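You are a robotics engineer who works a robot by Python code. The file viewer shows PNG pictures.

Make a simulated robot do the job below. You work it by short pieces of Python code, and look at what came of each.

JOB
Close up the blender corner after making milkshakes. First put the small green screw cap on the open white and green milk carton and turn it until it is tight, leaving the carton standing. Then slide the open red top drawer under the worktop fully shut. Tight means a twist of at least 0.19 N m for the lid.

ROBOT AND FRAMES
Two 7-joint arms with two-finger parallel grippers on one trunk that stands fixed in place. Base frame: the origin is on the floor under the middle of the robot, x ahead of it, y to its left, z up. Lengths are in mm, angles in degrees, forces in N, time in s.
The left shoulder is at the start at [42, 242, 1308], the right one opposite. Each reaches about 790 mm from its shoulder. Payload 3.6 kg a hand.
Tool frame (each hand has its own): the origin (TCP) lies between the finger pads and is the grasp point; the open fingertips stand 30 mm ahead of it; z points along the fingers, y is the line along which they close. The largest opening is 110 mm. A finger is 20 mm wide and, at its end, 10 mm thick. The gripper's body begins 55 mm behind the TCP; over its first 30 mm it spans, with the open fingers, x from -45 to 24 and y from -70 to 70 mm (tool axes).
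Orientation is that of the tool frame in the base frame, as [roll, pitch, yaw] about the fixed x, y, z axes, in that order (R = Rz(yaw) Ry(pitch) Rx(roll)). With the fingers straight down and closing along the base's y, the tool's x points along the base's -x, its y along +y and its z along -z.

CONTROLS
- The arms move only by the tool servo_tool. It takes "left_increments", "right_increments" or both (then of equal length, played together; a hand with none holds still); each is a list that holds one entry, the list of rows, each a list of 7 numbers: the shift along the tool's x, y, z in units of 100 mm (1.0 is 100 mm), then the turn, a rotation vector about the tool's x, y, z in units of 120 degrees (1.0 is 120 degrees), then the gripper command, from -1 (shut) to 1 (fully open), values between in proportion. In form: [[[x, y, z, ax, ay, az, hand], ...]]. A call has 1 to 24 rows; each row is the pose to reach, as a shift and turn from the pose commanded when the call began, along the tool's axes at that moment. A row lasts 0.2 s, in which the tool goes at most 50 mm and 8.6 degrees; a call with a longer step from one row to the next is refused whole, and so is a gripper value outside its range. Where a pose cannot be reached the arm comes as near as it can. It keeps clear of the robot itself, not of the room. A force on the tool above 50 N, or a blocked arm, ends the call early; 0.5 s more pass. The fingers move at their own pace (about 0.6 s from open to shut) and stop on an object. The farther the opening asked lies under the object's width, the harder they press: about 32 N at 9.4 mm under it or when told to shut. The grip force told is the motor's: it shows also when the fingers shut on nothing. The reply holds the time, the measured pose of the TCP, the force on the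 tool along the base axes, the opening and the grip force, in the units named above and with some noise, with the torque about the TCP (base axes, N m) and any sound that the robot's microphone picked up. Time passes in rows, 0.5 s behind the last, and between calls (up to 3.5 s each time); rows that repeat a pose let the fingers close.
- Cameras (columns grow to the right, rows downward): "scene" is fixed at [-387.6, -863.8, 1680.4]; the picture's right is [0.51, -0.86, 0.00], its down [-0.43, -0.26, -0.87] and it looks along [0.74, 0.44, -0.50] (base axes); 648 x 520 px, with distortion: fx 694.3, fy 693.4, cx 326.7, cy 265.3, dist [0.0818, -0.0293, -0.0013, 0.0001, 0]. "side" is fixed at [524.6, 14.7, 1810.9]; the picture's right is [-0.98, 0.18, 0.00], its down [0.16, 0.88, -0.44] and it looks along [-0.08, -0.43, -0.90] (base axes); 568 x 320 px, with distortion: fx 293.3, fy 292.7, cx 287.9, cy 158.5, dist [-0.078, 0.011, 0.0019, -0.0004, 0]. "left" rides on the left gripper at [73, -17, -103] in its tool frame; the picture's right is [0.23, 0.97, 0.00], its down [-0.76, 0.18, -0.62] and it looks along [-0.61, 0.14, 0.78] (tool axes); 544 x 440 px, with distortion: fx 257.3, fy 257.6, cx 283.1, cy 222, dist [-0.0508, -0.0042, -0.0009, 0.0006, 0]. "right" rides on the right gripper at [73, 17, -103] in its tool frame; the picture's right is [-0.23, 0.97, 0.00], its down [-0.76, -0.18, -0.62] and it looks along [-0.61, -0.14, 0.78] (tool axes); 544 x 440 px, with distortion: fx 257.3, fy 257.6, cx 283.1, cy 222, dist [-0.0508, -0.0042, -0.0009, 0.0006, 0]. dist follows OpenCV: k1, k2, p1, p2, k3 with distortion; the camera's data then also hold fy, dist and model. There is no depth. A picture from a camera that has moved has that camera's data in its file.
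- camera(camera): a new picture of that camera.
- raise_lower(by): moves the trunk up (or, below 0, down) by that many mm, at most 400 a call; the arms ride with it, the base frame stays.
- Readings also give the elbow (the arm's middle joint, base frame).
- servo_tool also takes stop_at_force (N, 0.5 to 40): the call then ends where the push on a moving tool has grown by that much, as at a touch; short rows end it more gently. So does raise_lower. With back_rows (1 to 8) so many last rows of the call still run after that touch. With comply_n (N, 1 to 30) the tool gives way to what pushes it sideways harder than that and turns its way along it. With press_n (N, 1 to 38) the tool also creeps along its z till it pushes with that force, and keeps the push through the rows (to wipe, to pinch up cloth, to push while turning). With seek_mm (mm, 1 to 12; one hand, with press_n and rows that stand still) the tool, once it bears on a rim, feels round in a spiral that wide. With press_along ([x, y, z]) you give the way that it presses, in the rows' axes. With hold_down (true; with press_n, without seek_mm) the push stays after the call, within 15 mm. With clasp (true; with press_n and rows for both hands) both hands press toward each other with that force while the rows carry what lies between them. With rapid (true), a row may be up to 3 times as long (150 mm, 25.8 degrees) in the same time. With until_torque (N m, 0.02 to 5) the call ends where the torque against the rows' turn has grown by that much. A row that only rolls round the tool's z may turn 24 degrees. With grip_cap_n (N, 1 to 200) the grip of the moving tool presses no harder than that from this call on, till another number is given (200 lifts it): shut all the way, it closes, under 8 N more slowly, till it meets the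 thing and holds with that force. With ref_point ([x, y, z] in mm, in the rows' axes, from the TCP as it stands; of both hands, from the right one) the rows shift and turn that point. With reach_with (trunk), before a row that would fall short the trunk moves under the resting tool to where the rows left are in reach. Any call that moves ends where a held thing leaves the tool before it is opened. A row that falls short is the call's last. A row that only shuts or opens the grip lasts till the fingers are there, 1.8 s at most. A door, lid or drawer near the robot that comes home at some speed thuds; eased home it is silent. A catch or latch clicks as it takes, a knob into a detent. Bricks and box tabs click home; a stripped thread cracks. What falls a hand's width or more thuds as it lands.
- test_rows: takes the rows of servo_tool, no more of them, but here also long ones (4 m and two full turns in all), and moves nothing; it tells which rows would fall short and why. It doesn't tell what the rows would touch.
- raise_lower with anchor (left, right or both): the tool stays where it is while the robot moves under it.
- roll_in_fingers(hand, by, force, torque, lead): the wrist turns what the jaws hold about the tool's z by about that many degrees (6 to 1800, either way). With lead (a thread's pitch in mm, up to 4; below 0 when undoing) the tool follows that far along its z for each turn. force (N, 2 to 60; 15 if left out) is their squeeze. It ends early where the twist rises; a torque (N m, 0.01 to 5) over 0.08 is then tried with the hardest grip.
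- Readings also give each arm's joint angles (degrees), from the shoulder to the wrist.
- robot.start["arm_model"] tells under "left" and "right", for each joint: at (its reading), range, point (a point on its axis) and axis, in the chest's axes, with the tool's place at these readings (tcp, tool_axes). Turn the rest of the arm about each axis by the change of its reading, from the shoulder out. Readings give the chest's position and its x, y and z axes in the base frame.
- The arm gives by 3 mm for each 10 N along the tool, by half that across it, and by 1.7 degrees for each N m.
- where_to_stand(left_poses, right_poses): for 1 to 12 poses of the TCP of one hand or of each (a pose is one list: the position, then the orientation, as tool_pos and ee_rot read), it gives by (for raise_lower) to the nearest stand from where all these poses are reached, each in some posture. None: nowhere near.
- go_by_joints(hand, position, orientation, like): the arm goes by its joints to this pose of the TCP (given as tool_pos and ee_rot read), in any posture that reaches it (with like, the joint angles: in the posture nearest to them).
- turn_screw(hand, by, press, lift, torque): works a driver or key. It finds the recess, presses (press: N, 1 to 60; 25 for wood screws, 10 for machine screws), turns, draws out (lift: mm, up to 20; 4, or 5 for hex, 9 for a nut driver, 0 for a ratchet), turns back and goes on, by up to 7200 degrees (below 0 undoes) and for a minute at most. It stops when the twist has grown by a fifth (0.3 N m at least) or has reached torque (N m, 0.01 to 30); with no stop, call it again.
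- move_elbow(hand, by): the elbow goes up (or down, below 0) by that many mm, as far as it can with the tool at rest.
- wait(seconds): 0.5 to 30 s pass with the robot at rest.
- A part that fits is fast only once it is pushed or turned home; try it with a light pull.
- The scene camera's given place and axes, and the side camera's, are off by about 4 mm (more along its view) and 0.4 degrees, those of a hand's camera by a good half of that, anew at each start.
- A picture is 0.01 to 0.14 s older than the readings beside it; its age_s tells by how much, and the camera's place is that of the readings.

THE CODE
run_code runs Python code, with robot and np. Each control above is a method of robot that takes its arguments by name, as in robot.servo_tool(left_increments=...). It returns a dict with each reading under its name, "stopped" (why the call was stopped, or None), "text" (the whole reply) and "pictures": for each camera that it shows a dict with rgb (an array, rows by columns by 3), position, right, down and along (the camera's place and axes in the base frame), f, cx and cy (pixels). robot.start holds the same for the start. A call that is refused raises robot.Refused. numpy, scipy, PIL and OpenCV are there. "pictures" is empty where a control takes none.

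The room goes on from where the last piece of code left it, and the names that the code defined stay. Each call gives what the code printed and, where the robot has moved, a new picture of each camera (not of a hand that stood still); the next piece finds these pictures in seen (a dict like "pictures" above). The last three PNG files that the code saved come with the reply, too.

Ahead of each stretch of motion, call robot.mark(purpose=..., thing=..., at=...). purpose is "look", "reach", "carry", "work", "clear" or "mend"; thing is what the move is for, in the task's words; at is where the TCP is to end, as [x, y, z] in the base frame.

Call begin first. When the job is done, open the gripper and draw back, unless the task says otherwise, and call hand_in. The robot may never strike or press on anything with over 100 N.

Request:
begin()

```text
The code runs in /workdir/runs/start0.
t: 0.0
left_tool_pos: [345.3, -46.4, 1217.5]
left_ee_rot: [180.0, 0.0, 179.9]
left_force: [1.5, 0.0, 0.3]
left_moment: [-0.02, -0.04, 0.02]
left_gripper_width: 110.0
left_finger_force: 0.1
left_joint angles: [115.7, 5.4, -94.1, 100.2, 143.1, -101.8, 124.5]
left_elbow: [335.3, 240.6, 1425.0]
right_tool_pos: [338.6, -421.5, 1243.0]
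right_ee_rot: [-179.9, 0.0, -179.9]
right_force: [0.5, 1.0, -0.6]
right_moment: [-0.02, -0.03, 0.02]
right_gripper_width: 110.1
right_finger_force: 0.0
right_joint angles: [78.7, 82.2, -49.0, 115.9, 163.9, -152.3, 98.7]
right_elbow: [108.9, -546.4, 1311.6]
trunk travel left (down, up): [-422.0, 341.0]
chest position: [21.9, 0.4, 1308.6]
chest axes: [[0.9982, 0.0, -0.0607], [0.0, 1.0, 0.0002], [0.0607, -0.0002, 0.9982]]
at 0 s; pictures: scene, right, left, side
```

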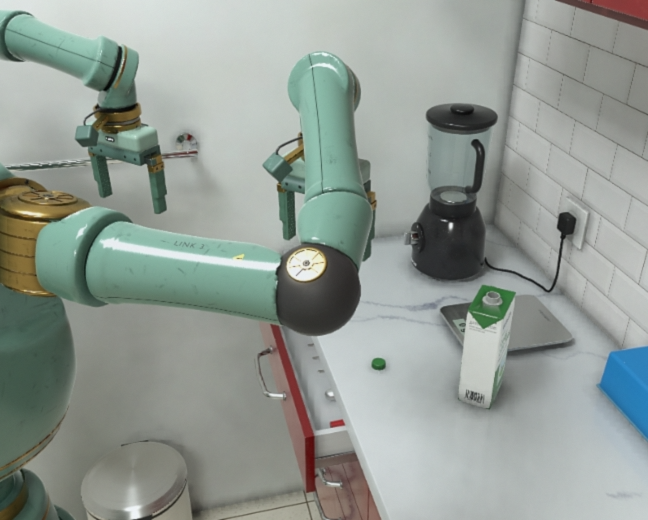

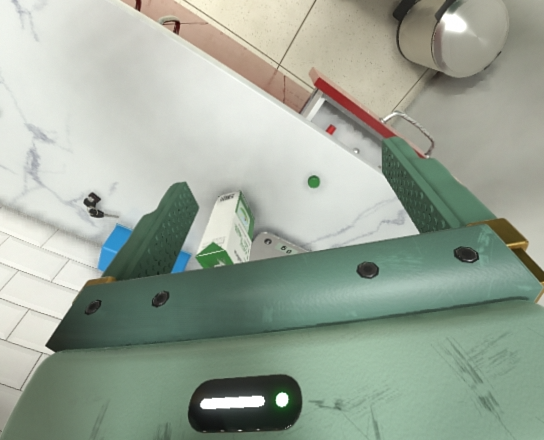

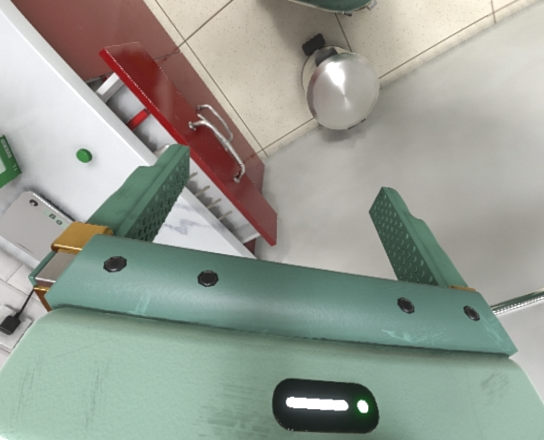

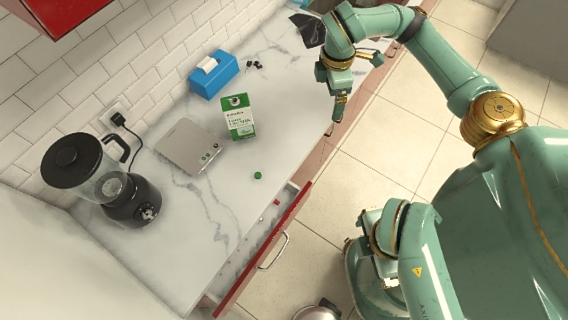

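```python
import cv2, json
from PIL import Image
S=robot.start
print(S.keys())
for k,v in S['pictures'].items():
    print(k,{a:(b if a!='rgb' else b.shape) for a,b in v.items()})
print(S['arm_model'])
def crop(p,box,sc,name):
    im=p['rgb'] if isinstance(p,dict) else p
    x0,y0,x1,y1=box
    c=im[y0:y1,x0:x1]
    c=cv2.resize(c,None,fx=sc,fy=sc,interpolation=cv2.INTER_CUBIC)
    Image.fromarray(c).save(name)
P0=S['pictures']
crop(P0['scene'],(340,260,560,440),5,'a.png')
crop(P0['side'],(190,70,330,230),6,'b.png')
crop(P0['right'],(170,50,450,290),4,'c.png')
```

```text
dict_keys(['stopped', 'text', 't', 'left_tool_pos', 'left_ee_rot', 'left_force', 'left_moment', 'left_gripper_width', 'left_finger_force', 'left_joint angles', 'left_elbow', 'right_tool_pos', 'right_ee_rot', 'right_force', 'right_moment', 'right_gripper_width', 'right_finger_force', 'right_joint angles', 'right_elbow', 'trunk travel left (down, up)', 'chest position', 'chest axes', 'pictures', 'arm_model'])
scene {'position': array([-387.6, -863.8, 1680.4]), 'right': array([ 0.5125, -0.8587,  0.    ]), 'down': array([-0.4289, -0.256 , -0.8663]), 'along': array([ 0.7439,  0.444 , -0.4995]), 'f': 694.3, 'cx': 326.7, 'cy': 265.3, 'fy': 693.4, 'dist': array([ 0.0818, -0.0293, -0.0013,  0.0001,  0.    ]), 'model': 'radial', 'age_s': 0.089, 'rgb': (520, 648, 3)}
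right {'position': array([ 264.9, -406.5, 1346.7]), 'right': array([ 0.2247,  0.9745, -0.0016]), 'down': array([ 0.7617, -0.1746,  0.6241]), 'along': array([ 0.6079, -0.1414, -0.7814]), 'f': 257.3, 'cx': 283.1, 'cy': 222.0, 'fy': 257.6, 'dist': array([-0.0508, -0.0042, -0.0009,  0.0006,  0.    ]), 'model': 'radial', 'age_s': 0.037, 'rgb': (440, 544, 3)}
left {'position': array([ 272.5,  -63.7, 1321.3]), 'right': array([-0.2276,  0.9737,  0.0011]), 'down': array([0.7617, 0.1774, 0.6231]), 'along': array([ 0.6066,  0.1427, -0.7821]), 'f': 257.3, 'cx': 283.1, 'cy': 222.0, 'fy': 257.6, 'dist': array([-0.0508, -0.0042, -0.0009,  0.0006,  0.    ]), 'model': 'radial', 'age_s': 0.055, 'rgb': (440, 544, 3)}
side {'position': array([ 524.6,   14.7, 1810.9]), 'right': array([-0.9835,  0.1809,  0.    ]), 'down': array([ 0.1623,  0.8822, -0.442 ]), 'along': array([-0.08  , -0.4347, -0.897 ]), 'f': 293.3, 'cx': 287.9, 'cy': 158.5, 'fy': 292.7, 'dist': array([-0.078 ,  0.011 ,  0.0019, -0.0004,  0.    ]), 'model': 'radial', 'age_s': 0.036, 'rgb': (320, 568, 3)}
{'left': {'at': [115.7, 5.45, -94.13, 100.22, 143.12, -101.77, 124.54], 'range': [[-66.0, 170.0], [-23.0, 147.0], [-147.0, 147.0], [2.0, 144.0], [-164.0, 164.0], [-164.0, 164.0], [-172.0, 172.0]], 'point': [[19.5, 174.0, 0.2], [19.5, 242.0, 0.2], [103.4, 250.9, 40.6], [302.7, 242.7, 134.3], [324.9, 148.7, 137.4], [316.2, -46.0, 117.8], [319.6, -46.0, 62.9]], 'axis': [[0.0, -1.0, 0.0002], [-0.434, 0.0002, 0.9009], [-0.8969, -0.095, -0.432], [0.4267, 0.0714, -0.9016], [0.0445, 0.994, 0.0998], [-0.7427, 0.4907, 0.4557], [-0.0609, 0.0002, 0.9981]], 'slides': [False, False, False, False, False, False, False], 'tcp': [327.8, -46.0, -71.8], 'tool_axes': [[-0.9982, -0.0006, -0.0609], [-0.0006, 1.0, -0.0003], [0.0609, -0.0002, -0.9981]]},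 'right': {'at': [78.65, 82.23, -49.04, 115.86, 163.86, -152.28, 98.69], 'range': [[-66.0, 170.0], [-23.0, 147.0], [-147.0, 147.0], [2.0, 144.0], [-164.0, 164.0], [-164.0, 164.0], [-172.0, 172.0]], 'point': [[19.5, -173.4, 0.3], [19.5, -241.4, 0.3], [31.9, -334.2, -2.2], [86.0, -547.6, 6.5], [166.6, -524.0, 54.3], [307.3, -421.3, 144.0], [310.7, -421.5, 89.1]], 'axis': [[0.0, -1.0, 0.0002], [-0.1964, -0.0002, -0.9805], [0.1325, -0.9908, -0.0263], [-0.4886, -0.0884, 0.868], [0.7183, 0.5241, 0.4577], [0.8849, 0.1317, -0.4468], [0.0616, -0.002, -0.9981]], 'slides': [False, False, False, False, False, False, False], 'tcp': [319.0, -421.7, -45.7], 'tool_axes': [[-0.9981, -0.0023, -0.0616], [-0.0022, 1.0, -0.0022], [0.0616, -0.002, -0.9981]]}}
at 0 s; pictures: a.png, b.png, c.png
```

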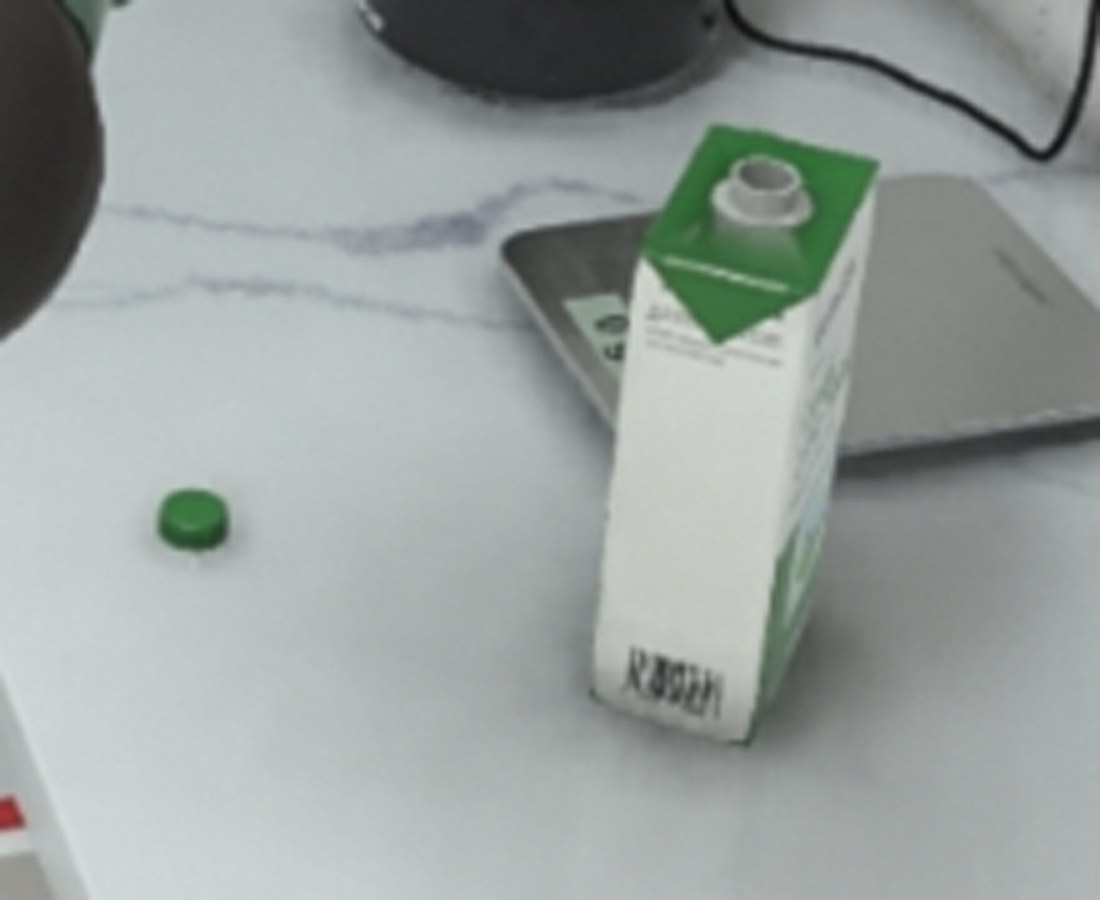

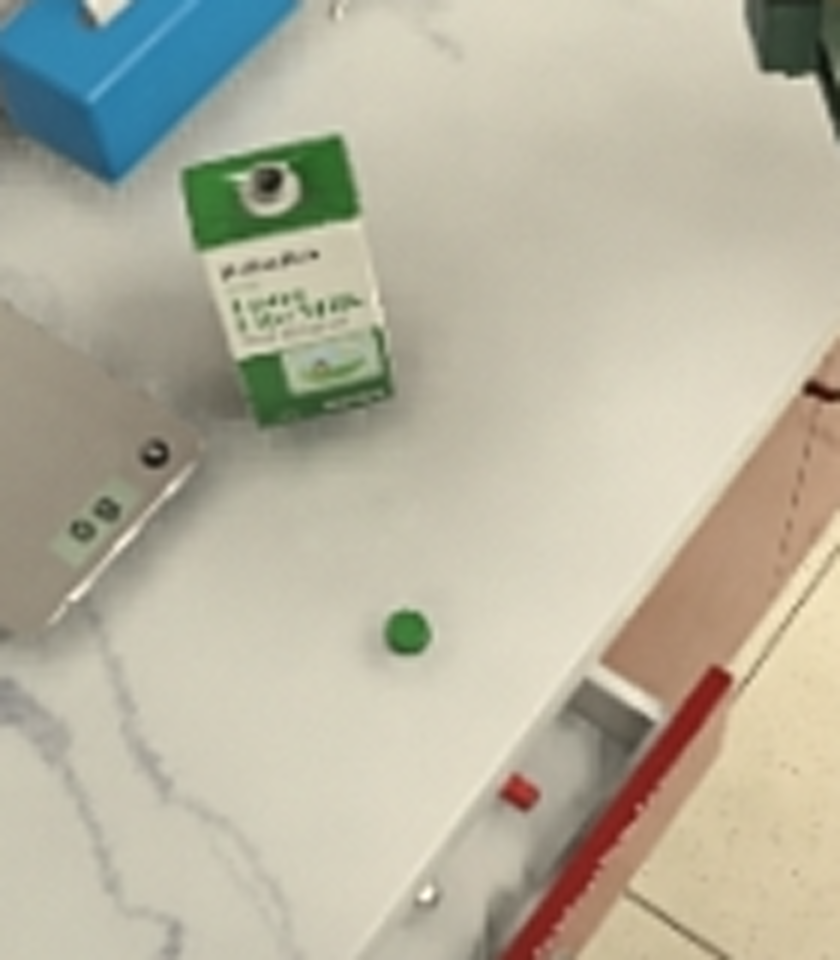

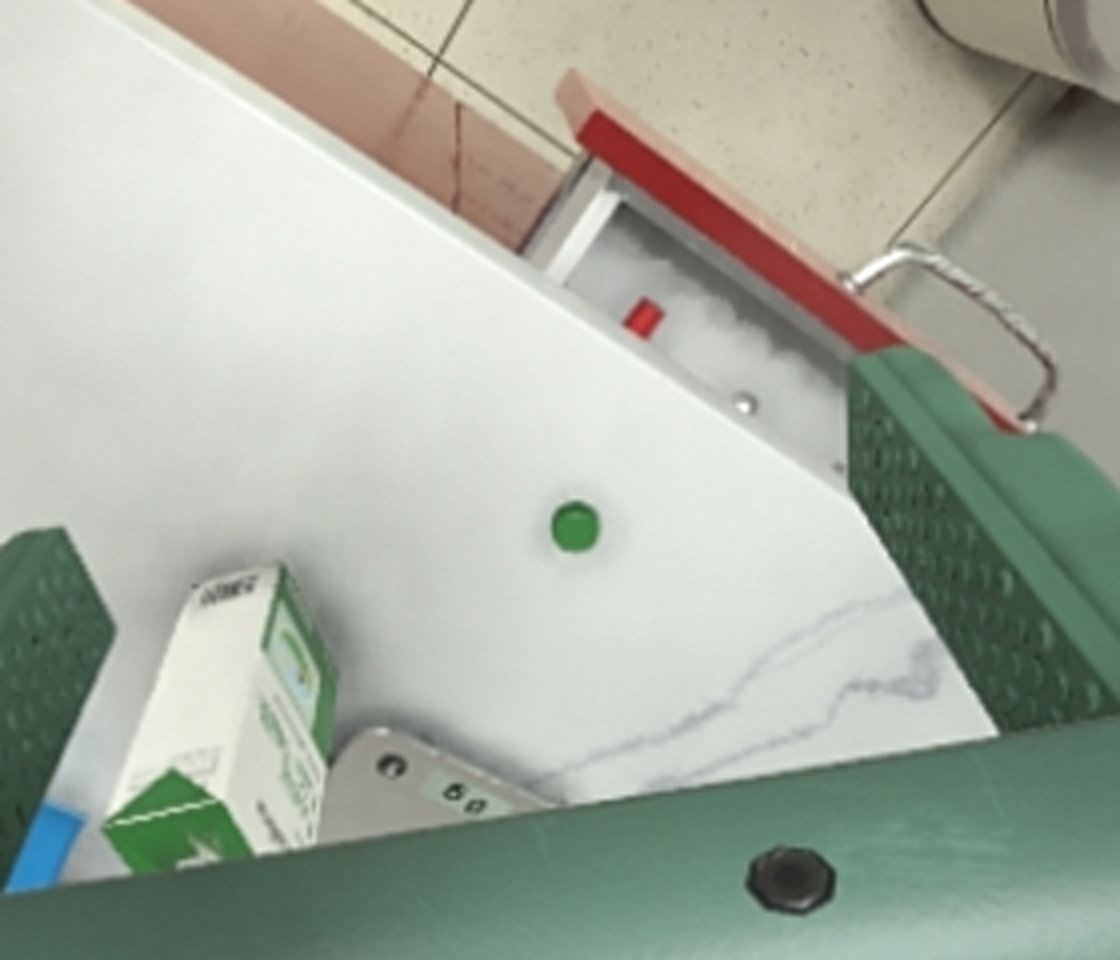

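```python
from scipy.spatial.transform import Rotation as Rot
from scipy.optimize import least_squares
np.set_printoptions(precision=2,suppress=True)
def K(p): return np.array([[p['f'],0,p['cx']],[0,p.get('fy',p['f']),p['cy']],[0,0,1]])
def Rc(p): return np.array([p['right'],p['down'],p['along']],float)
def ray(p,uv):
    n=cv2.undistortPointsIter(np.array([[uv]],float),K(p),np.array(p['dist'],float),None,None,(3,100,1e-9))[0,0]
    d=Rc(p).T@np.array([n[0],n[1],1]); return np.array(p['position'],float),d/np.linalg.norm(d)
def proj(p,X):
    X=np.atleast_2d(np.array(X,float)); c=(X-p['position'])@Rc(p).T
    uv,_=cv2.projectPoints(c,np.zeros(3),np.zeros(3),K(p),np.array(p['dist'],float)); return uv[:,0]
def tri(obs):
    A=np.zeros((3,3));b=np.zeros(3);rs=[]
    for p,uv in obs:
        o,d=ray(p,uv);M=np.eye(3)-np.outer(d,d);A+=M;b+=M@o;rs.append((o,M))
    X=np.linalg.solve(A,b); return X,[round(float(np.linalg.norm(M@(X-o))),1) for o,M in rs]
def onz(p,uv,z):
    o,d=ray(p,uv); return o+d*(z-o[2])/d[2]
def un(box,sc,x,y): return (box[0]+(x+.5)/sc-.5, box[1]+(y+.5)/sc-.5)
sc_=lambda x,y:(P0['scene'],un((340,260),5,x,y))
sd_=lambda x,y:(P0['side'],un((190,70),6,x,y))
rt_=lambda x,y:(P0['right'],un((170,50),4,x,y))
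print('cap',tri([sc_(194,519),sd_(407,633),rt_(575,527),(P0['left'],(84,155.5))]))
print('cap',tri([sc_(194,519),sd_(407,633)]))
print('cap',tri([rt_(575,527),(P0['left'],(84,155.5))]))
print('neck',tri([sc_(766,174),sd_(268,180)]))
print('top near-left',tri([sc_(641,252),sd_(359,215)]))
print('top near-right',tri([sc_(815,293),sd_(341,135),rt_(104,825)]))
print('top far-right',tri([sc_(879,161),sd_(182,171)]))
print('top far-left',tri([sc_(712,125),sd_(198,251)]))
print('bot near-left',tri([sc_(592,697),sd_(394,398),rt_(281,563)]))
print('bot near-right',tri([sc_(750,745),rt_(194,585)]))
print('drawer top corner',tri([sd_(731,675),rt_(598,109)]),tri([sd_(714,665),rt_(577,138)]))
crop(P0['scene'],(230,300,420,520),5,'a.png')
crop(P0['left'],(0,0,300,280),4,'b.png')
crop(P0['side'],(170,160,340,320),6,'c.png')
```

```text
cap (array([ 559.41, -405.7 ,  854.43]), [8.3, 2.7, 6.0, 3.1])
cap (array([ 560.43, -406.49,  858.63]), [5.2, 5.2])
cap (array([ 560.  , -405.8 ,  848.42]), [3.5, 3.5])
neck (array([ 591.38, -595.32, 1056.97]), [5.5, 5.5])
top near-left (array([ 545.91, -571.38, 1044.47]), [4.5, 4.5])
top near-right (array([ 547.75, -627.87, 1042.36]), [8.0, 2.8, 5.6])
top far-right (array([ 638.22, -620.2 , 1044.77]), [5.4, 5.4])
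top far-left (array([ 633.25, -563.91, 1044.74]), [4.5, 4.5])
bot near-left (array([ 544.78, -571.27,  852.39]), [7.9, 4.3, 4.7])
bot near-right (array([ 547.6 , -628.  ,  854.94]), [7.3, 7.3])
drawer top corner (array([ 364.59, -361.52,  801.26]), [2.7, 2.7]) (array([ 374.27, -372.12,  797.94]), [1.1, 1.1])
at 0 s; pictures: a.png, b.png, c.png
```

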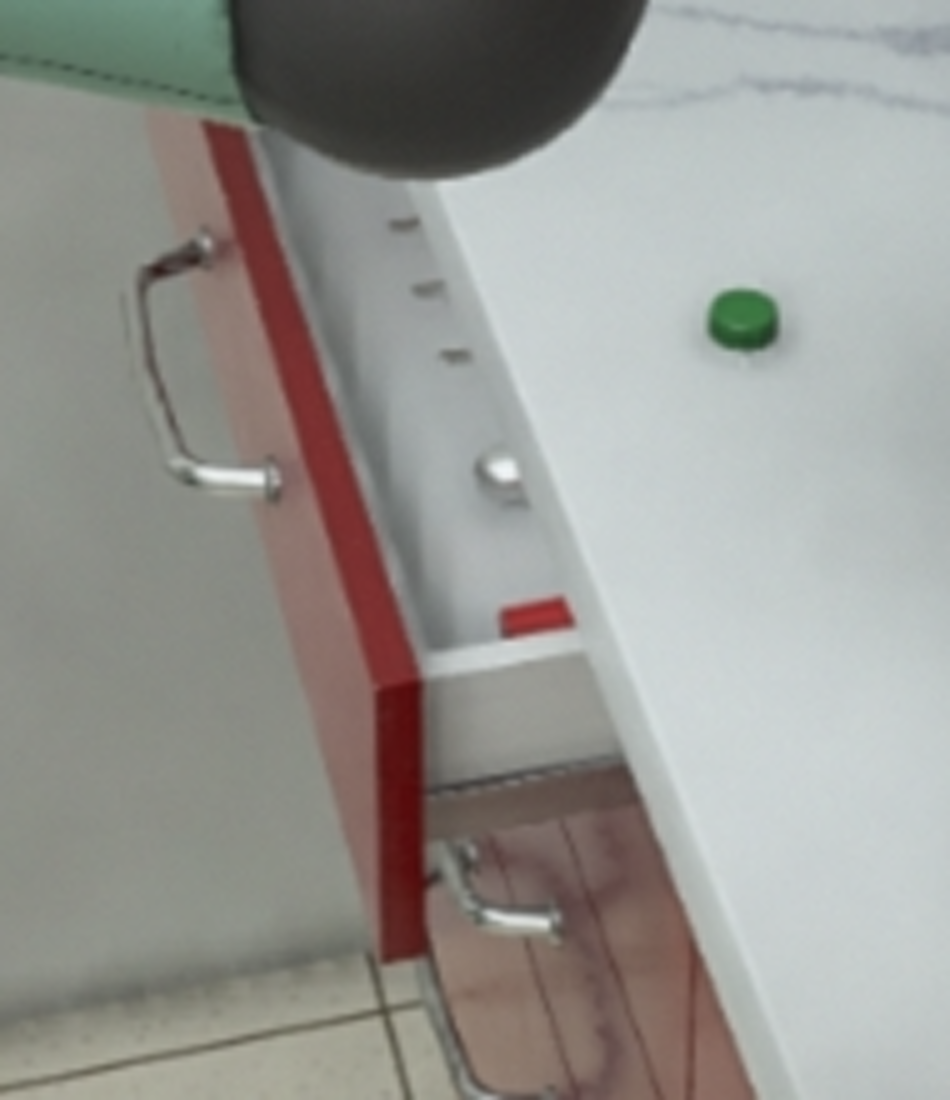

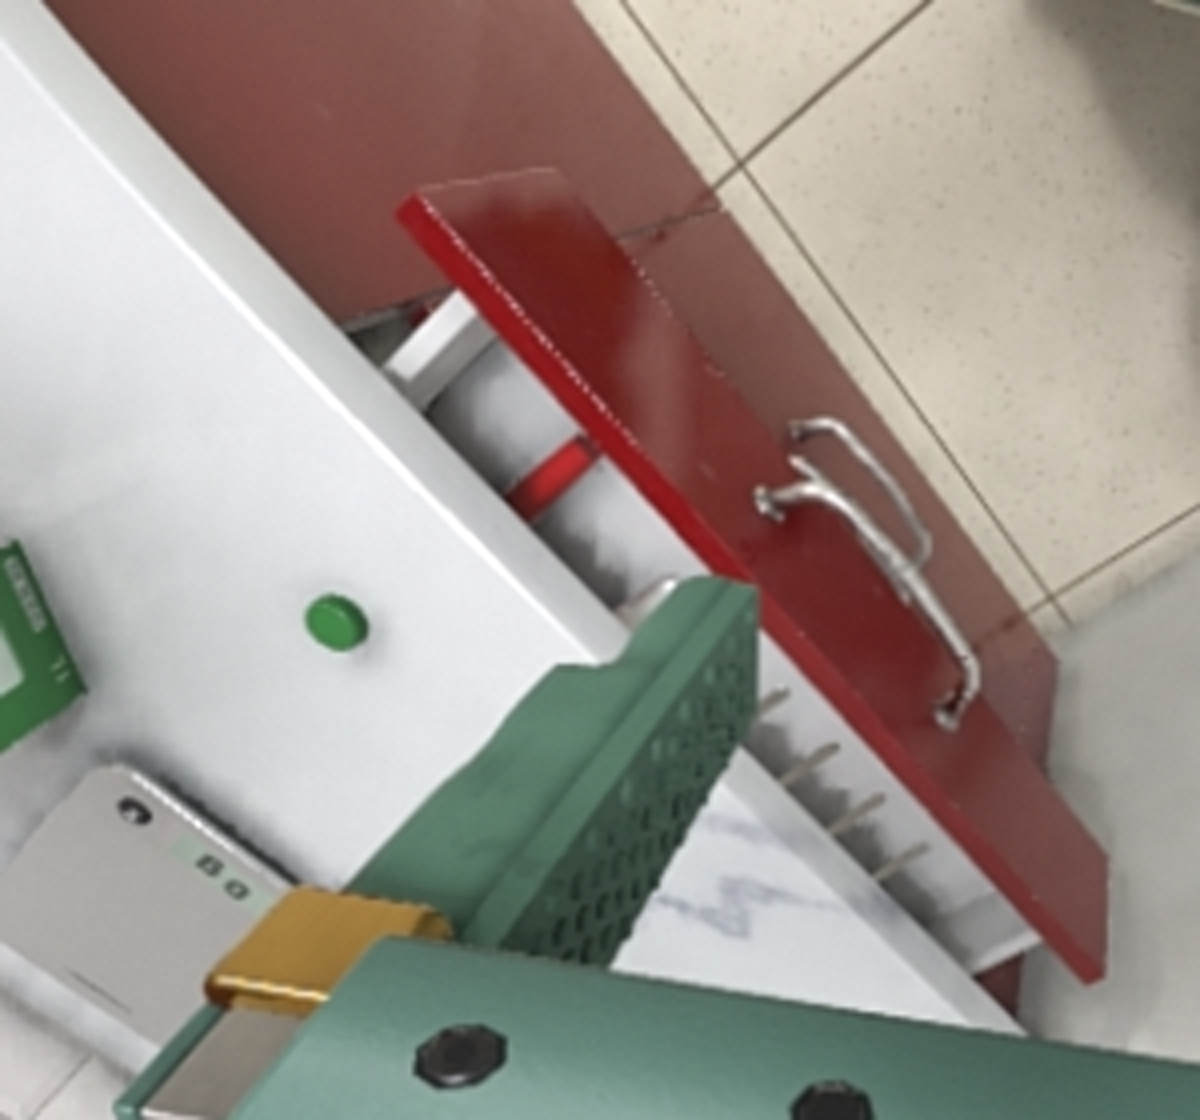

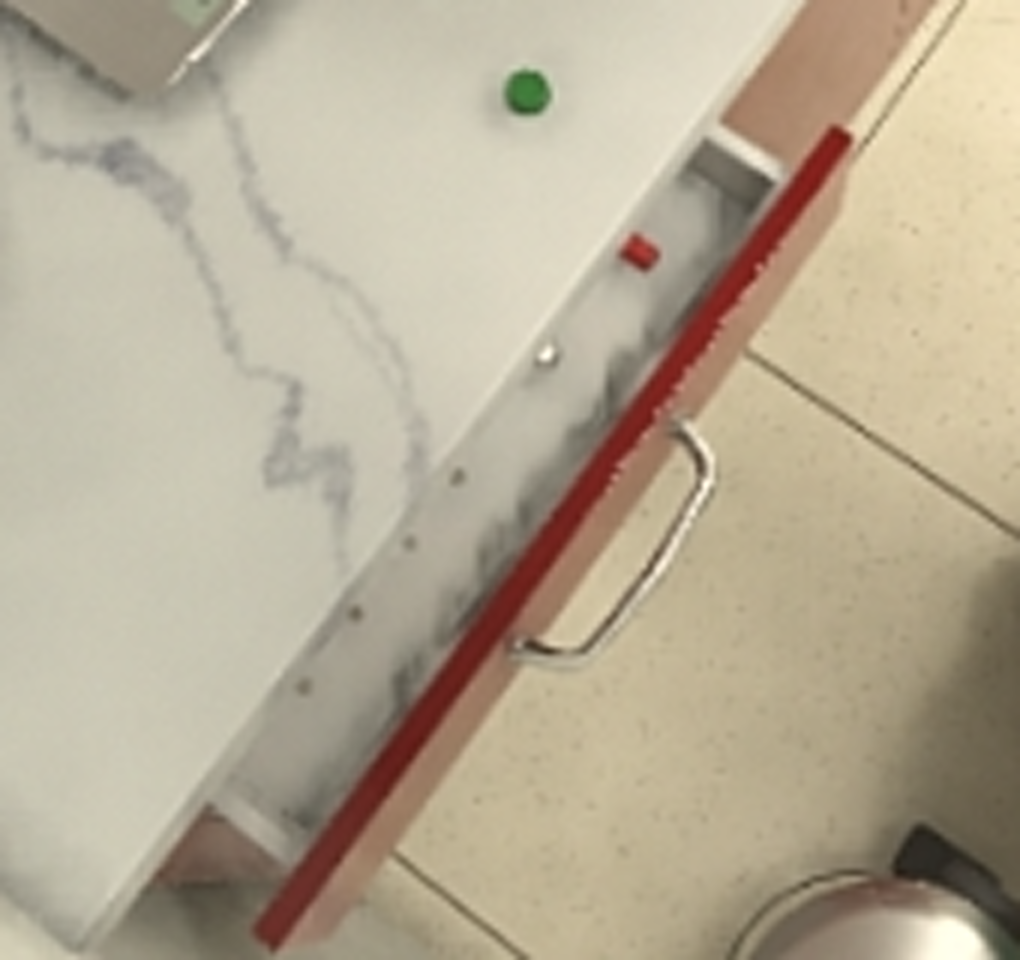

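```python
for yaw in (180,150,120,90,-150,-120):
    for pos in ([591,-595,1078],[560,-406,880]):
        try:
            r=robot.where_to_stand(right_poses=[pos+[180,0,yaw]])
            print(yaw,pos,r['text'])
        except Exception as e: print(yaw,pos,e)
```

```text
180 [591, -595, 1078] by: None
180 [560, -406, 880] by: -300.0
150 [591, -595, 1078] by: None
150 [560, -406, 880] by: -300.0
120 [591, -595, 1078] by: None
120 [560, -406, 880] by: -300.0
90 [591, -595, 1078] by: None
90 [560, -406, 880] by: -300.0
-150 [591, -595, 1078] by: None
-150 [560, -406, 880] by: -300.0
-120 [591, -595, 1078] by: None
-120 [560, -406, 880] by: -300.0
at 0 s; pictures: scene, side
```

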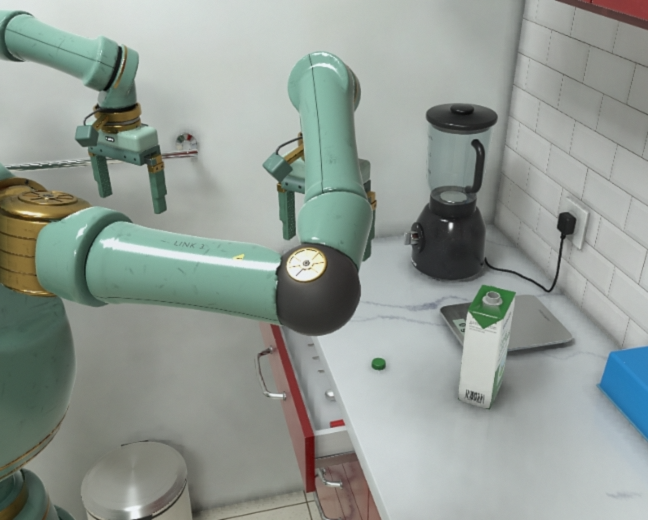

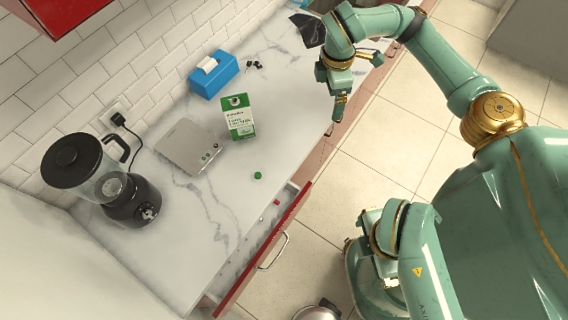

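```python
def eul(R): return list(Rot.from_matrix(R).as_euler('xyz',degrees=True))
def Rm(e): return Rot.from_euler('xyz',e,degrees=True).as_matrix()
def Rz(a): return Rot.from_euler('z',a,degrees=True).as_matrix()
def Ry(a): return Rot.from_euler('y',a,degrees=True).as_matrix()
def Rx(a): return Rot.from_euler('x',a,degrees=True).as_matrix()
DOWN=np.diag([-1.,1,-1])
def ori(az,lean,roll=0):
    "fingers point toward azimuth az, lean deg from straight down; closing line level when roll=0"
    return Rz(az)@Ry(-lean)@DOWN@Rz(roll)
print(ori(0,30))
def wts(right=None,left=None):
    kw={}
    if right: kw['right_poses']=[list(map(float,p))+eul(R) for p,R in right]
    if left: kw['left_poses']=[list(map(float,p))+eul(R) for p,R in left]
    return robot.where_to_stand(**kw)['by']
N=np.array([591,-595,1078.])
u=np.array([549,-353,0.]);u/=np.linalg.norm(u)
for d in (10,20,30,40,50,60,80,100):
    print('in by',d,N-u*d,wts([(N-u*d,ori(-33,0))]))
for lean in (5,10,15,20,30,45,60,90):
    print('lean',lean,wts([(N,ori(-33,lean))]))
for p in ([560,-406,950],[540,-380,950],[540,-330,950],[560,-300,950],[600,-250,950],[480,-420,950],[450,-450,950]):
    az=np.degrees(np.arctan2(p[1]-242,p[0]-60))
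    print('left',p,wts(left=[(p,ori(az,90))]),wts(right=[([p[0],p[1],1078],ori(-20,0))]),wts(left=[(p,ori(az,90))],right=[([p[0],p[1],1078],ori(-20,0))]))
```

```text
[[-0.87  0.    0.5 ]
 [ 0.    1.    0.  ]
 [-0.5   0.   -0.87]]
in by 10 [ 582.59 -589.59 1078.  ] None
in by 20 [ 574.18 -584.18 1078.  ] None
in by 30 [ 565.77 -578.77 1078.  ] None
in by 40 [ 557.35 -573.37 1078.  ] None
in by 50 [ 548.94 -567.96 1078.  ] None
in by 60 [ 540.53 -562.55 1078.  ] -200.0
in by 80 [ 523.71 -551.73 1078.  ] -200.0
in by 100 [ 506.89 -540.92 1078.  ] -200.0
lean 5 None
lean 10 None
lean 15 None
lean 20 -200.0
lean 30 -200.0
lean 45 -200.0
lean 60 -100.0
code4:22: UserWarning: Gimbal lock detected. Setting third angle to zero since it is not possible to uniquely determine all angles.
  print('lean',lean,wts([(N,ori(-33,lean))]))
lean 90 -100.0
code4:25: UserWarning: Gimbal lock detected. Setting third angle to zero since it is not possible to uniquely determine all angles.
  print('left',p,wts(left=[(p,ori(az,90))]),wts(right=[([p[0],p[1],1078],ori(-20,0))]),wts(left=[(p,ori(az,90))],right=[([p[0],p[1],1078],ori(-20,0))]))
left [560, -406, 950] None -200.0 None
left [540, -380, 950] None -200.0 None
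left [540, -330, 950] -400.0 -100.0 -300.0
left [560, -300, 950] -400.0 -200.0 -300.0
left [600, -250, 950] -300.0 -200.0 -300.0
left [480, -420, 950] None 0.0 None
left [450, -450, 950] None 0.0 None
at 0 s; pictures: scene, side
```

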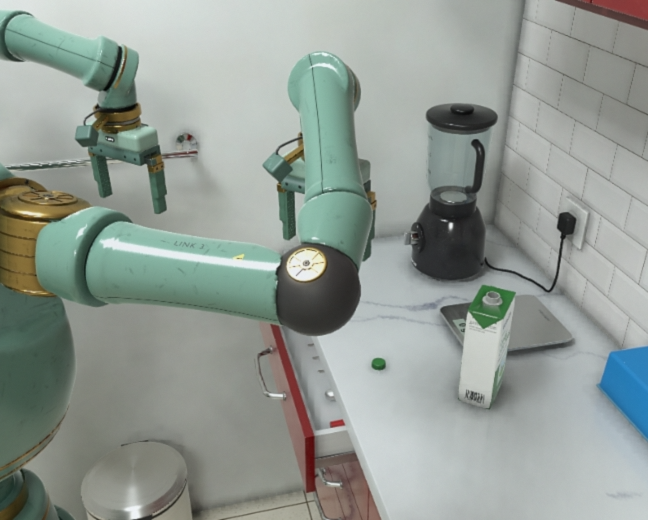

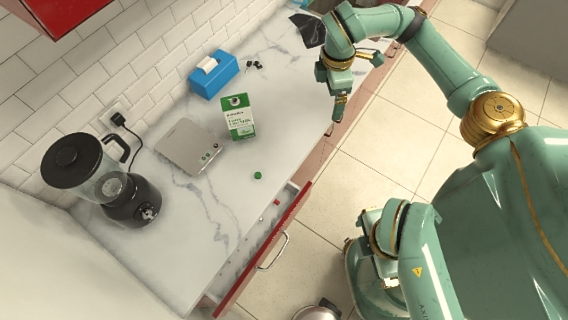

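```python
import warnings; warnings.filterwarnings('ignore')
def tcp_for(corner,R):
    "TCP such that the low corner of the fingertips is at 'corner'"
    return np.array(corner,float)-R@np.array([10,0,30.])
for lean in (30,35,40,45,55):
    out=[]
    for az in range(-110,50,10):
        R=ori(az,lean)
        out.append((az,wts([(tcp_for([591,-595,1050],R),R)])))
    print(lean,[o for o in out if o[1] is not None])
for az in (-30,0,20):
    R=ori(az,40); print(az,wts([(tcp_for([560,-406,850],R),R)]))
```

```text
30 [(-90, -200.0), (-80, -200.0), (-70, -200.0), (-60, -200.0), (-50, -200.0), (-40, -200.0), (-30, -200.0), (-20, -200.0), (-10, -200.0), (0, -200.0), (10, -200.0), (20, -200.0)]
35 [(-90, -200.0), (-80, -200.0), (-70, -200.0), (-60, -200.0), (-50, -200.0), (-40, -200.0), (-30, -200.0), (-20, -200.0), (-10, -200.0), (0, -200.0), (10, -200.0), (20, -200.0)]
40 [(-100, -300.0), (-90, -300.0), (-80, -200.0), (-70, -200.0), (-60, -200.0), (-50, -200.0), (-40, -200.0), (-30, -200.0), (-20, -200.0), (-10, -200.0), (0, -200.0), (10, -200.0), (20, -200.0)]
45 [(-100, -300.0), (-90, -300.0), (-80, -300.0), (-70, -200.0), (-60, -200.0), (-50, -200.0), (-40, -100.0), (-30, -100.0), (-20, -200.0), (-10, -200.0), (0, -200.0), (10, -200.0), (20, -200.0), (30, -200.0)]
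55 [(-110, -300.0), (-100, -300.0), (-90, -300.0), (-80, -300.0), (-70, -200.0), (-60, -100.0), (-50, -100.0), (-40, -100.0), (-30, -100.0), (-20, -100.0), (-10, -100.0), (0, -200.0), (10, -200.0), (20, -200.0), (30, -200.0)]
-30 -100.0
0 -100.0
20 -100.0
at 0 s; pictures: scene, side
```

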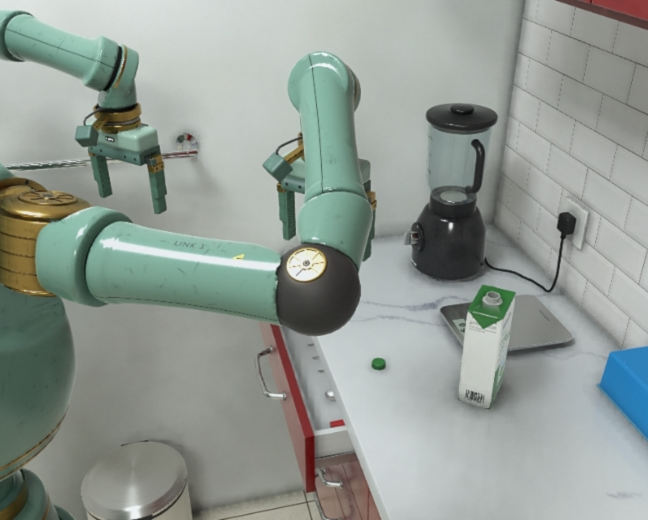

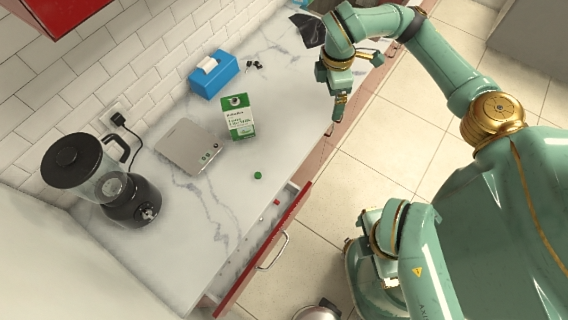

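```python
def cen(p,c,r=12):
    im=p['rgb'].astype(float);x0,y0=int(c[0])-r,int(c[1])-r
    w=im[y0:y0+2*r+1,x0:x0+2*r+1]
    w=cv2.resize(w,None,fx=8,fy=8,interpolation=cv2.INTER_CUBIC)
    g=w[...,0]; bg=np.median(g); m=g<(bg*0.9+45)/2
    n,l,st,ce=cv2.connectedComponentsWithStats(m.astype(np.uint8)); i=l[8*r+4,8*r+4]
    return un((x0,y0),8,*ce[i]),st[i,2]/8,st[i,3]/8
capo={}
for k,c in dict(scene=(378,363),side=(257,175),right=(313,181),left=(84,155)).items():
    capo[k],w,h=cen(P0[k],c); d=(np.array([560,-406,852])-P0[k]['position'])@P0[k]['along']
    print(k,capo[k],w,h,w*d/P0[k]['f'],h*d/P0[k]['f'])
A=lambda x,y:un((340,260),5,x,y); B=lambda x,y:un((190,70),6,x,y); C=lambda x,y:un((170,50),4,x,y)
A2=lambda x,y:un((230,300),5,x,y); L=lambda x,y:un((0,0),4,x,y); B2=lambda x,y:un((170,160),6,x,y)
pts={
'cap':capo,
'neck':dict(scene=A(766,174),side=B(268,180)),
'tnl':dict(scene=A(641,252),side=B(359,215)),
'tnr':dict(scene=A(815,293),side=B(341,135),right=C(104,825)),
'tfr':dict(scene=A(879,161),side=B(182,171)),
'tfl':dict(scene=A(712,125),side=B(198,251)),
'bnl':dict(scene=A(592,697),side=B(394,398),right=C(281,563),left=L(17,540)),
'bnr':dict(scene=A(750,745),right=C(194,585)),
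'bfl':dict(side=B(260,428),left=L(87,690),right=C(337,680)),
'dr_out':dict(scene=A2(376,688),side=B2(852,136),right=C(598,109),left=L(417,193)),
'dr_in':dict(scene=A2(421,680),side=B2(834,125),right=C(577,138),left=L(395,214)),
'dr_bot':dict(scene=A2(383,964),right=C(573,68),left=L(556,168)),
'dl_out':dict(side=B2(275,951),left=L(1105,975)),
'h_r':dict(scene=A2(273,481),side=B2(672,427),right=C(848,284),left=L(767,502)),
'h_l':dict(scene=A2(206,246),side=B2(517,650),right=C(1027,424),left=L(947,716)),
'btn':dict(side=B(154,453),right=C(391,767),left=L(134,811)),
}
cams=['scene','side','right','left']; names=list(pts)
def adj(p,v):
    q=dict(p);R=Rc(p);R2=Rot.from_rotvec(np.radians(v[3:])).as_matrix()@R
    q['position']=p['position']+R.T@v[:3];q['right'],q['down'],q['along']=R2;return q
X0=np.array([tri([(P0[c],uv) for c,uv in pts[n].items()])[0] for n in names])
sig={'scene':[3,3,5,.3,.3,.3],'side':[3,3,5,.3,.3,.3],'right':[1.8,1.8,2.5,.2,.2,.2],'left':[1.8,1.8,2.5,.2,.2,.2]}
def res(v):
    r=[];Q={c:adj(P0[c],v[6*i:6*i+6]) for i,c in enumerate(cams)};X=v[24:].reshape(-1,3)
    for i,c in enumerate(cams): r+=list(v[6*i:6*i+6]/sig[c])
    for j,n in enumerate(names):
        for c,uv in pts[n].items(): r+=list((proj(Q[c],X[j])[0]-uv)/0.4)
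    return np.array(r)
s=least_squares(res,np.r_[np.zeros(24),X0.ravel()],loss='soft_l1')
ADJ={c:s.x[6*i:6*i+6] for i,c in enumerate(cams)};print(ADJ,np.std(s.fun[24:]))
XP=dict(zip(names,s.x[24:].reshape(-1,3)))
for n in names: print(n,XP[n])
```

```text
scene (np.float64(378.2970753655793), np.float64(363.7659730033746)) 13.875 12.0 26.41842846031975 22.84837056027654
side (np.float64(257.3810650056201), np.float64(175.07832989883852)) 7.25 7.25 25.711905992158204 25.711905992158204
right (np.float64(313.32897102727645), np.float64(181.23601404532502)) 11.625 12.25 25.56682996987952 26.94139072094831
left (np.float64(83.8862414527797), np.float64(155.2594329105143)) 15.5 13.75 29.67414578313253 26.323839001165954
{'scene': array([-0.89,  0.34,  0.57,  0.36,  0.25, -0.23]), 'side': array([ 0.59,  0.51,  0.2 , -0.06,  0.02,  0.11]), 'right': array([-0.4 ,  1.83,  1.4 ,  0.08, -0.1 ,  0.07]), 'left': array([ 0.47, -0.78, -1.01,  0.05,  0.21, -0.43])} 0.5820291140701728
cap [ 557.14 -405.88  851.23]
neck [ 589.17 -594.84 1051.28]
tnl [ 543.13 -570.61 1038.69]
tnr [ 547.11 -626.98 1039.43]
tfr [ 636.12 -619.52 1038.7 ]
tfl [ 630.8  -562.9  1038.34]
bnl [ 544.45 -570.9   847.86]
bnr [ 548.99 -626.56  847.28]
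bfl [ 630.42 -564.62  847.14]
dr_out [ 365.38 -361.08  801.59]
dr_in [ 375.79 -372.5   801.78]
dr_bot [ 365.12 -360.6   664.26]
dl_out [752.04  25.63 803.66]
h_r [ 500.51 -223.68  733.34]
h_l [ 615.51 -109.04  733.22]
btn [ 694.35 -546.57  865.98]
at 0 s; pictures: none, as the robot has not moved
```

```python
ST=dict(S)
def upd(r,show=True,hand='right'):
    global ST
    ST.update({k:v for k,v in r.items() if k!='pictures'})
    if show: print(r['text'])
    return r
def pose(h): return np.array(ST[h+'_tool_pos'],float),Rm(ST[h+'_ee_rot'])
def gcmd(w): return float(np.clip(w/55-1,-1,1))
def rows_for(h,poses,grips,base=None):
    p0,R0=base or pose(h);rows=[]
    for (p,R),g in zip(poses,grips):
        rows.append([*map(float,R0.T@(p-p0)/100),*map(float,Rot.from_matrix(R0.T@R).as_rotvec(degrees=True)/120),float(g)])
    return rows
def ease(n):
    t=np.arange(1,n+1)/n; return (1-np.cos(np.pi*t))/2*0.7+0.3*t
def path(h,p1,R1,via=(),step=35,astep=7,n=None):
    p0,R0=pose(h);cp=np.array([p0,*via,p1],float)
    from math import comb
    m=len(cp)-1;u=np.linspace(0,1,200)
    cv=sum(comb(m,i)*((1-u)**(m-i)*u**i)[:,None]*cp[i] for i in range(m+1))
    sl=np.r_[0,np.cumsum(np.linalg.norm(np.diff(cv,axis=0),axis=1))]+1e-9*u
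    rv=Rot.from_matrix(R0.T@R1).as_rotvec()
    n=n or int(max(2,np.ceil(1.4*max(sl[-1]/step,np.degrees(np.linalg.norm(rv))/astep))))
    return [(np.array([np.interp(s*sl[-1],sl,cv[:,k]) for k in range(3)]),R0@Rot.from_rotvec(rv*s).as_matrix()) for s in ease(n)]
CAP=XP['cap'].copy();LEAN=36
Rg=ori(0,LEAN)
pre=tcp_for([CAP[0]-15,CAP[1],846+45],Rg)
robot.mark(purpose='reach',thing='small green screw cap',at=[float(v) for v in tcp_for([CAP[0],CAP[1],848],Rg)])
r=upd(robot.raise_lower(by=-200))
ps=path('right',pre,Rg)
rows=rows_for('right',ps,np.linspace(1,gcmd(56),len(ps)))
print(len(rows),robot.test_rows(right_increments=[rows])['text'])
```

```text
t: 3.0
left_tool_pos: [345.5, -46.4, 1018.7]
left_ee_rot: [179.9, 0.0, -180.0]
left_force: [-0.6, 0.2, -0.2]
left_moment: [-0.01, -0.01, -0.03]
left_gripper_width: 110.0
left_finger_force: 0.1
left_joint angles: [139.8, 3.5, -101.8, 110.3, 147.4, -84.2, 121.6]
left_elbow: [351.5, 231.6, 1286.5]
right_tool_pos: [336.5, -421.9, 1044.2]
right_ee_rot: [-179.9, 0.0, -179.9]
right_force: [-0.9, 0.1, 0.5]
right_moment: [-0.01, -0.02, 0.03]
right_gripper_width: 110.1
right_finger_force: 0.1
right_joint angles: [65.7, 96.8, -27.8, 126.1, 160.7, -137.3, 86.4]
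right_elbow: [98.8, -552.5, 1137.5]
trunk travel left (down, up): [-222.0, 541.0]
chest position: [80.9, -0.3, 1108.5]
chest axes: [[0.9742, 0.0, -0.2259], [0.0, 1.0, 0.0002], [0.2259, -0.0002, 0.9742]]
10 every row is in reach
at 3 s; pictures: scene, right, left, side
```

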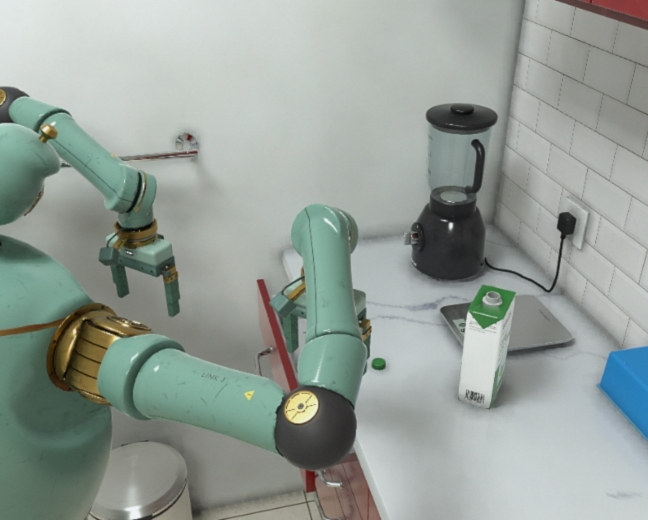

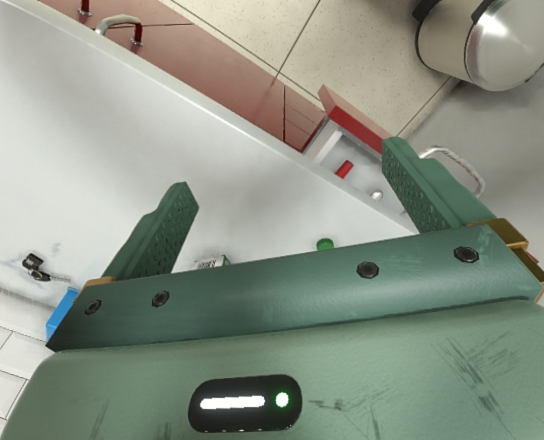

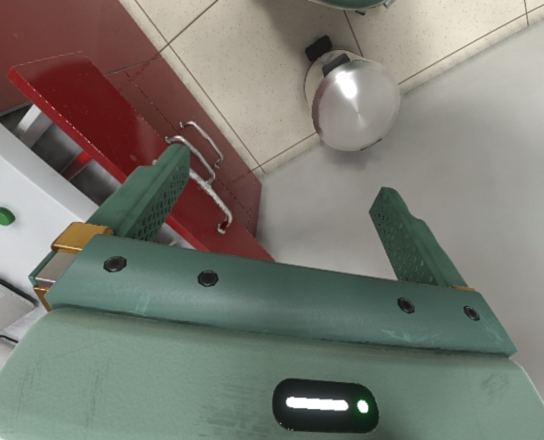

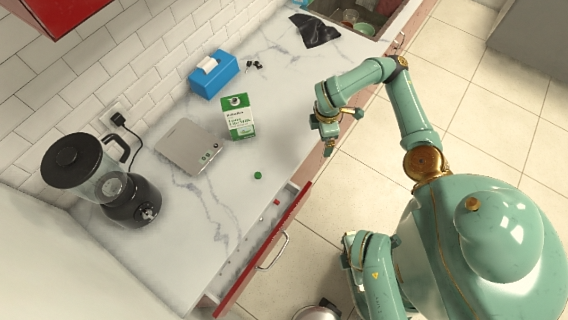

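```python
P1=dict(seen)
ps=path('right',pre,Rg,via=[[480,-408,1010]])
rows=rows_for('right',ps,np.linspace(1,gcmd(50),len(ps)))
r=upd(robot.servo_tool(right_increments=[rows]))
print(pre)
p=robot.camera(camera='right');print(p['text']);R_pre=p['pictures']['right']
crop(R_pre,(180,60,400,260),5,'a.png')
print(proj(R_pre,CAP),proj(adj(R_pre,ADJ['right']),CAP))
```

```text
t: 5.5
left_tool_pos: [345.2, -47.3, 1016.8]
left_ee_rot: [179.9, -0.1, -180.0]
left_force: [-0.2, -0.1, -0.6]
left_moment: [0.0, -0.01, -0.01]
left_gripper_width: 110.0
left_finger_force: 0.1
left_joint angles: [139.7, 3.3, -101.8, 110.2, 147.3, -84.2, 121.6]
left_elbow: [357.0, 228.8, 1285.4]
right_tool_pos: [532.5, -407.0, 920.4]
right_ee_rot: [180.0, 35.9, 179.9]
right_force: [-0.1, 0.2, -1.0]
right_moment: [-0.02, -0.04, 0.01]
right_gripper_width: 50.1
right_finger_force: 0.0
right_joint angles: [45.2, 76.9, -30.9, 117.6, 82.6, -79.4, 59.6]
right_elbow: [169.5, -539.2, 1044.4]
right joints allow a turn about the tool's z of: [110.0, -230.0]
trunk travel left (down, up): [-222.0, 541.0]
chest position: [81.4, -0.3, 1108.4]
chest axes: [[0.974, 0.0, -0.2264], [0.0, 1.0, 0.0002], [0.2264, -0.0002, 0.974]]
[ 532.6  -405.88  921.15]
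taken
[[276.92 120.42]] [[277.18 116.38]]
at 5 s; pictures: scene, right, side, a.png
```

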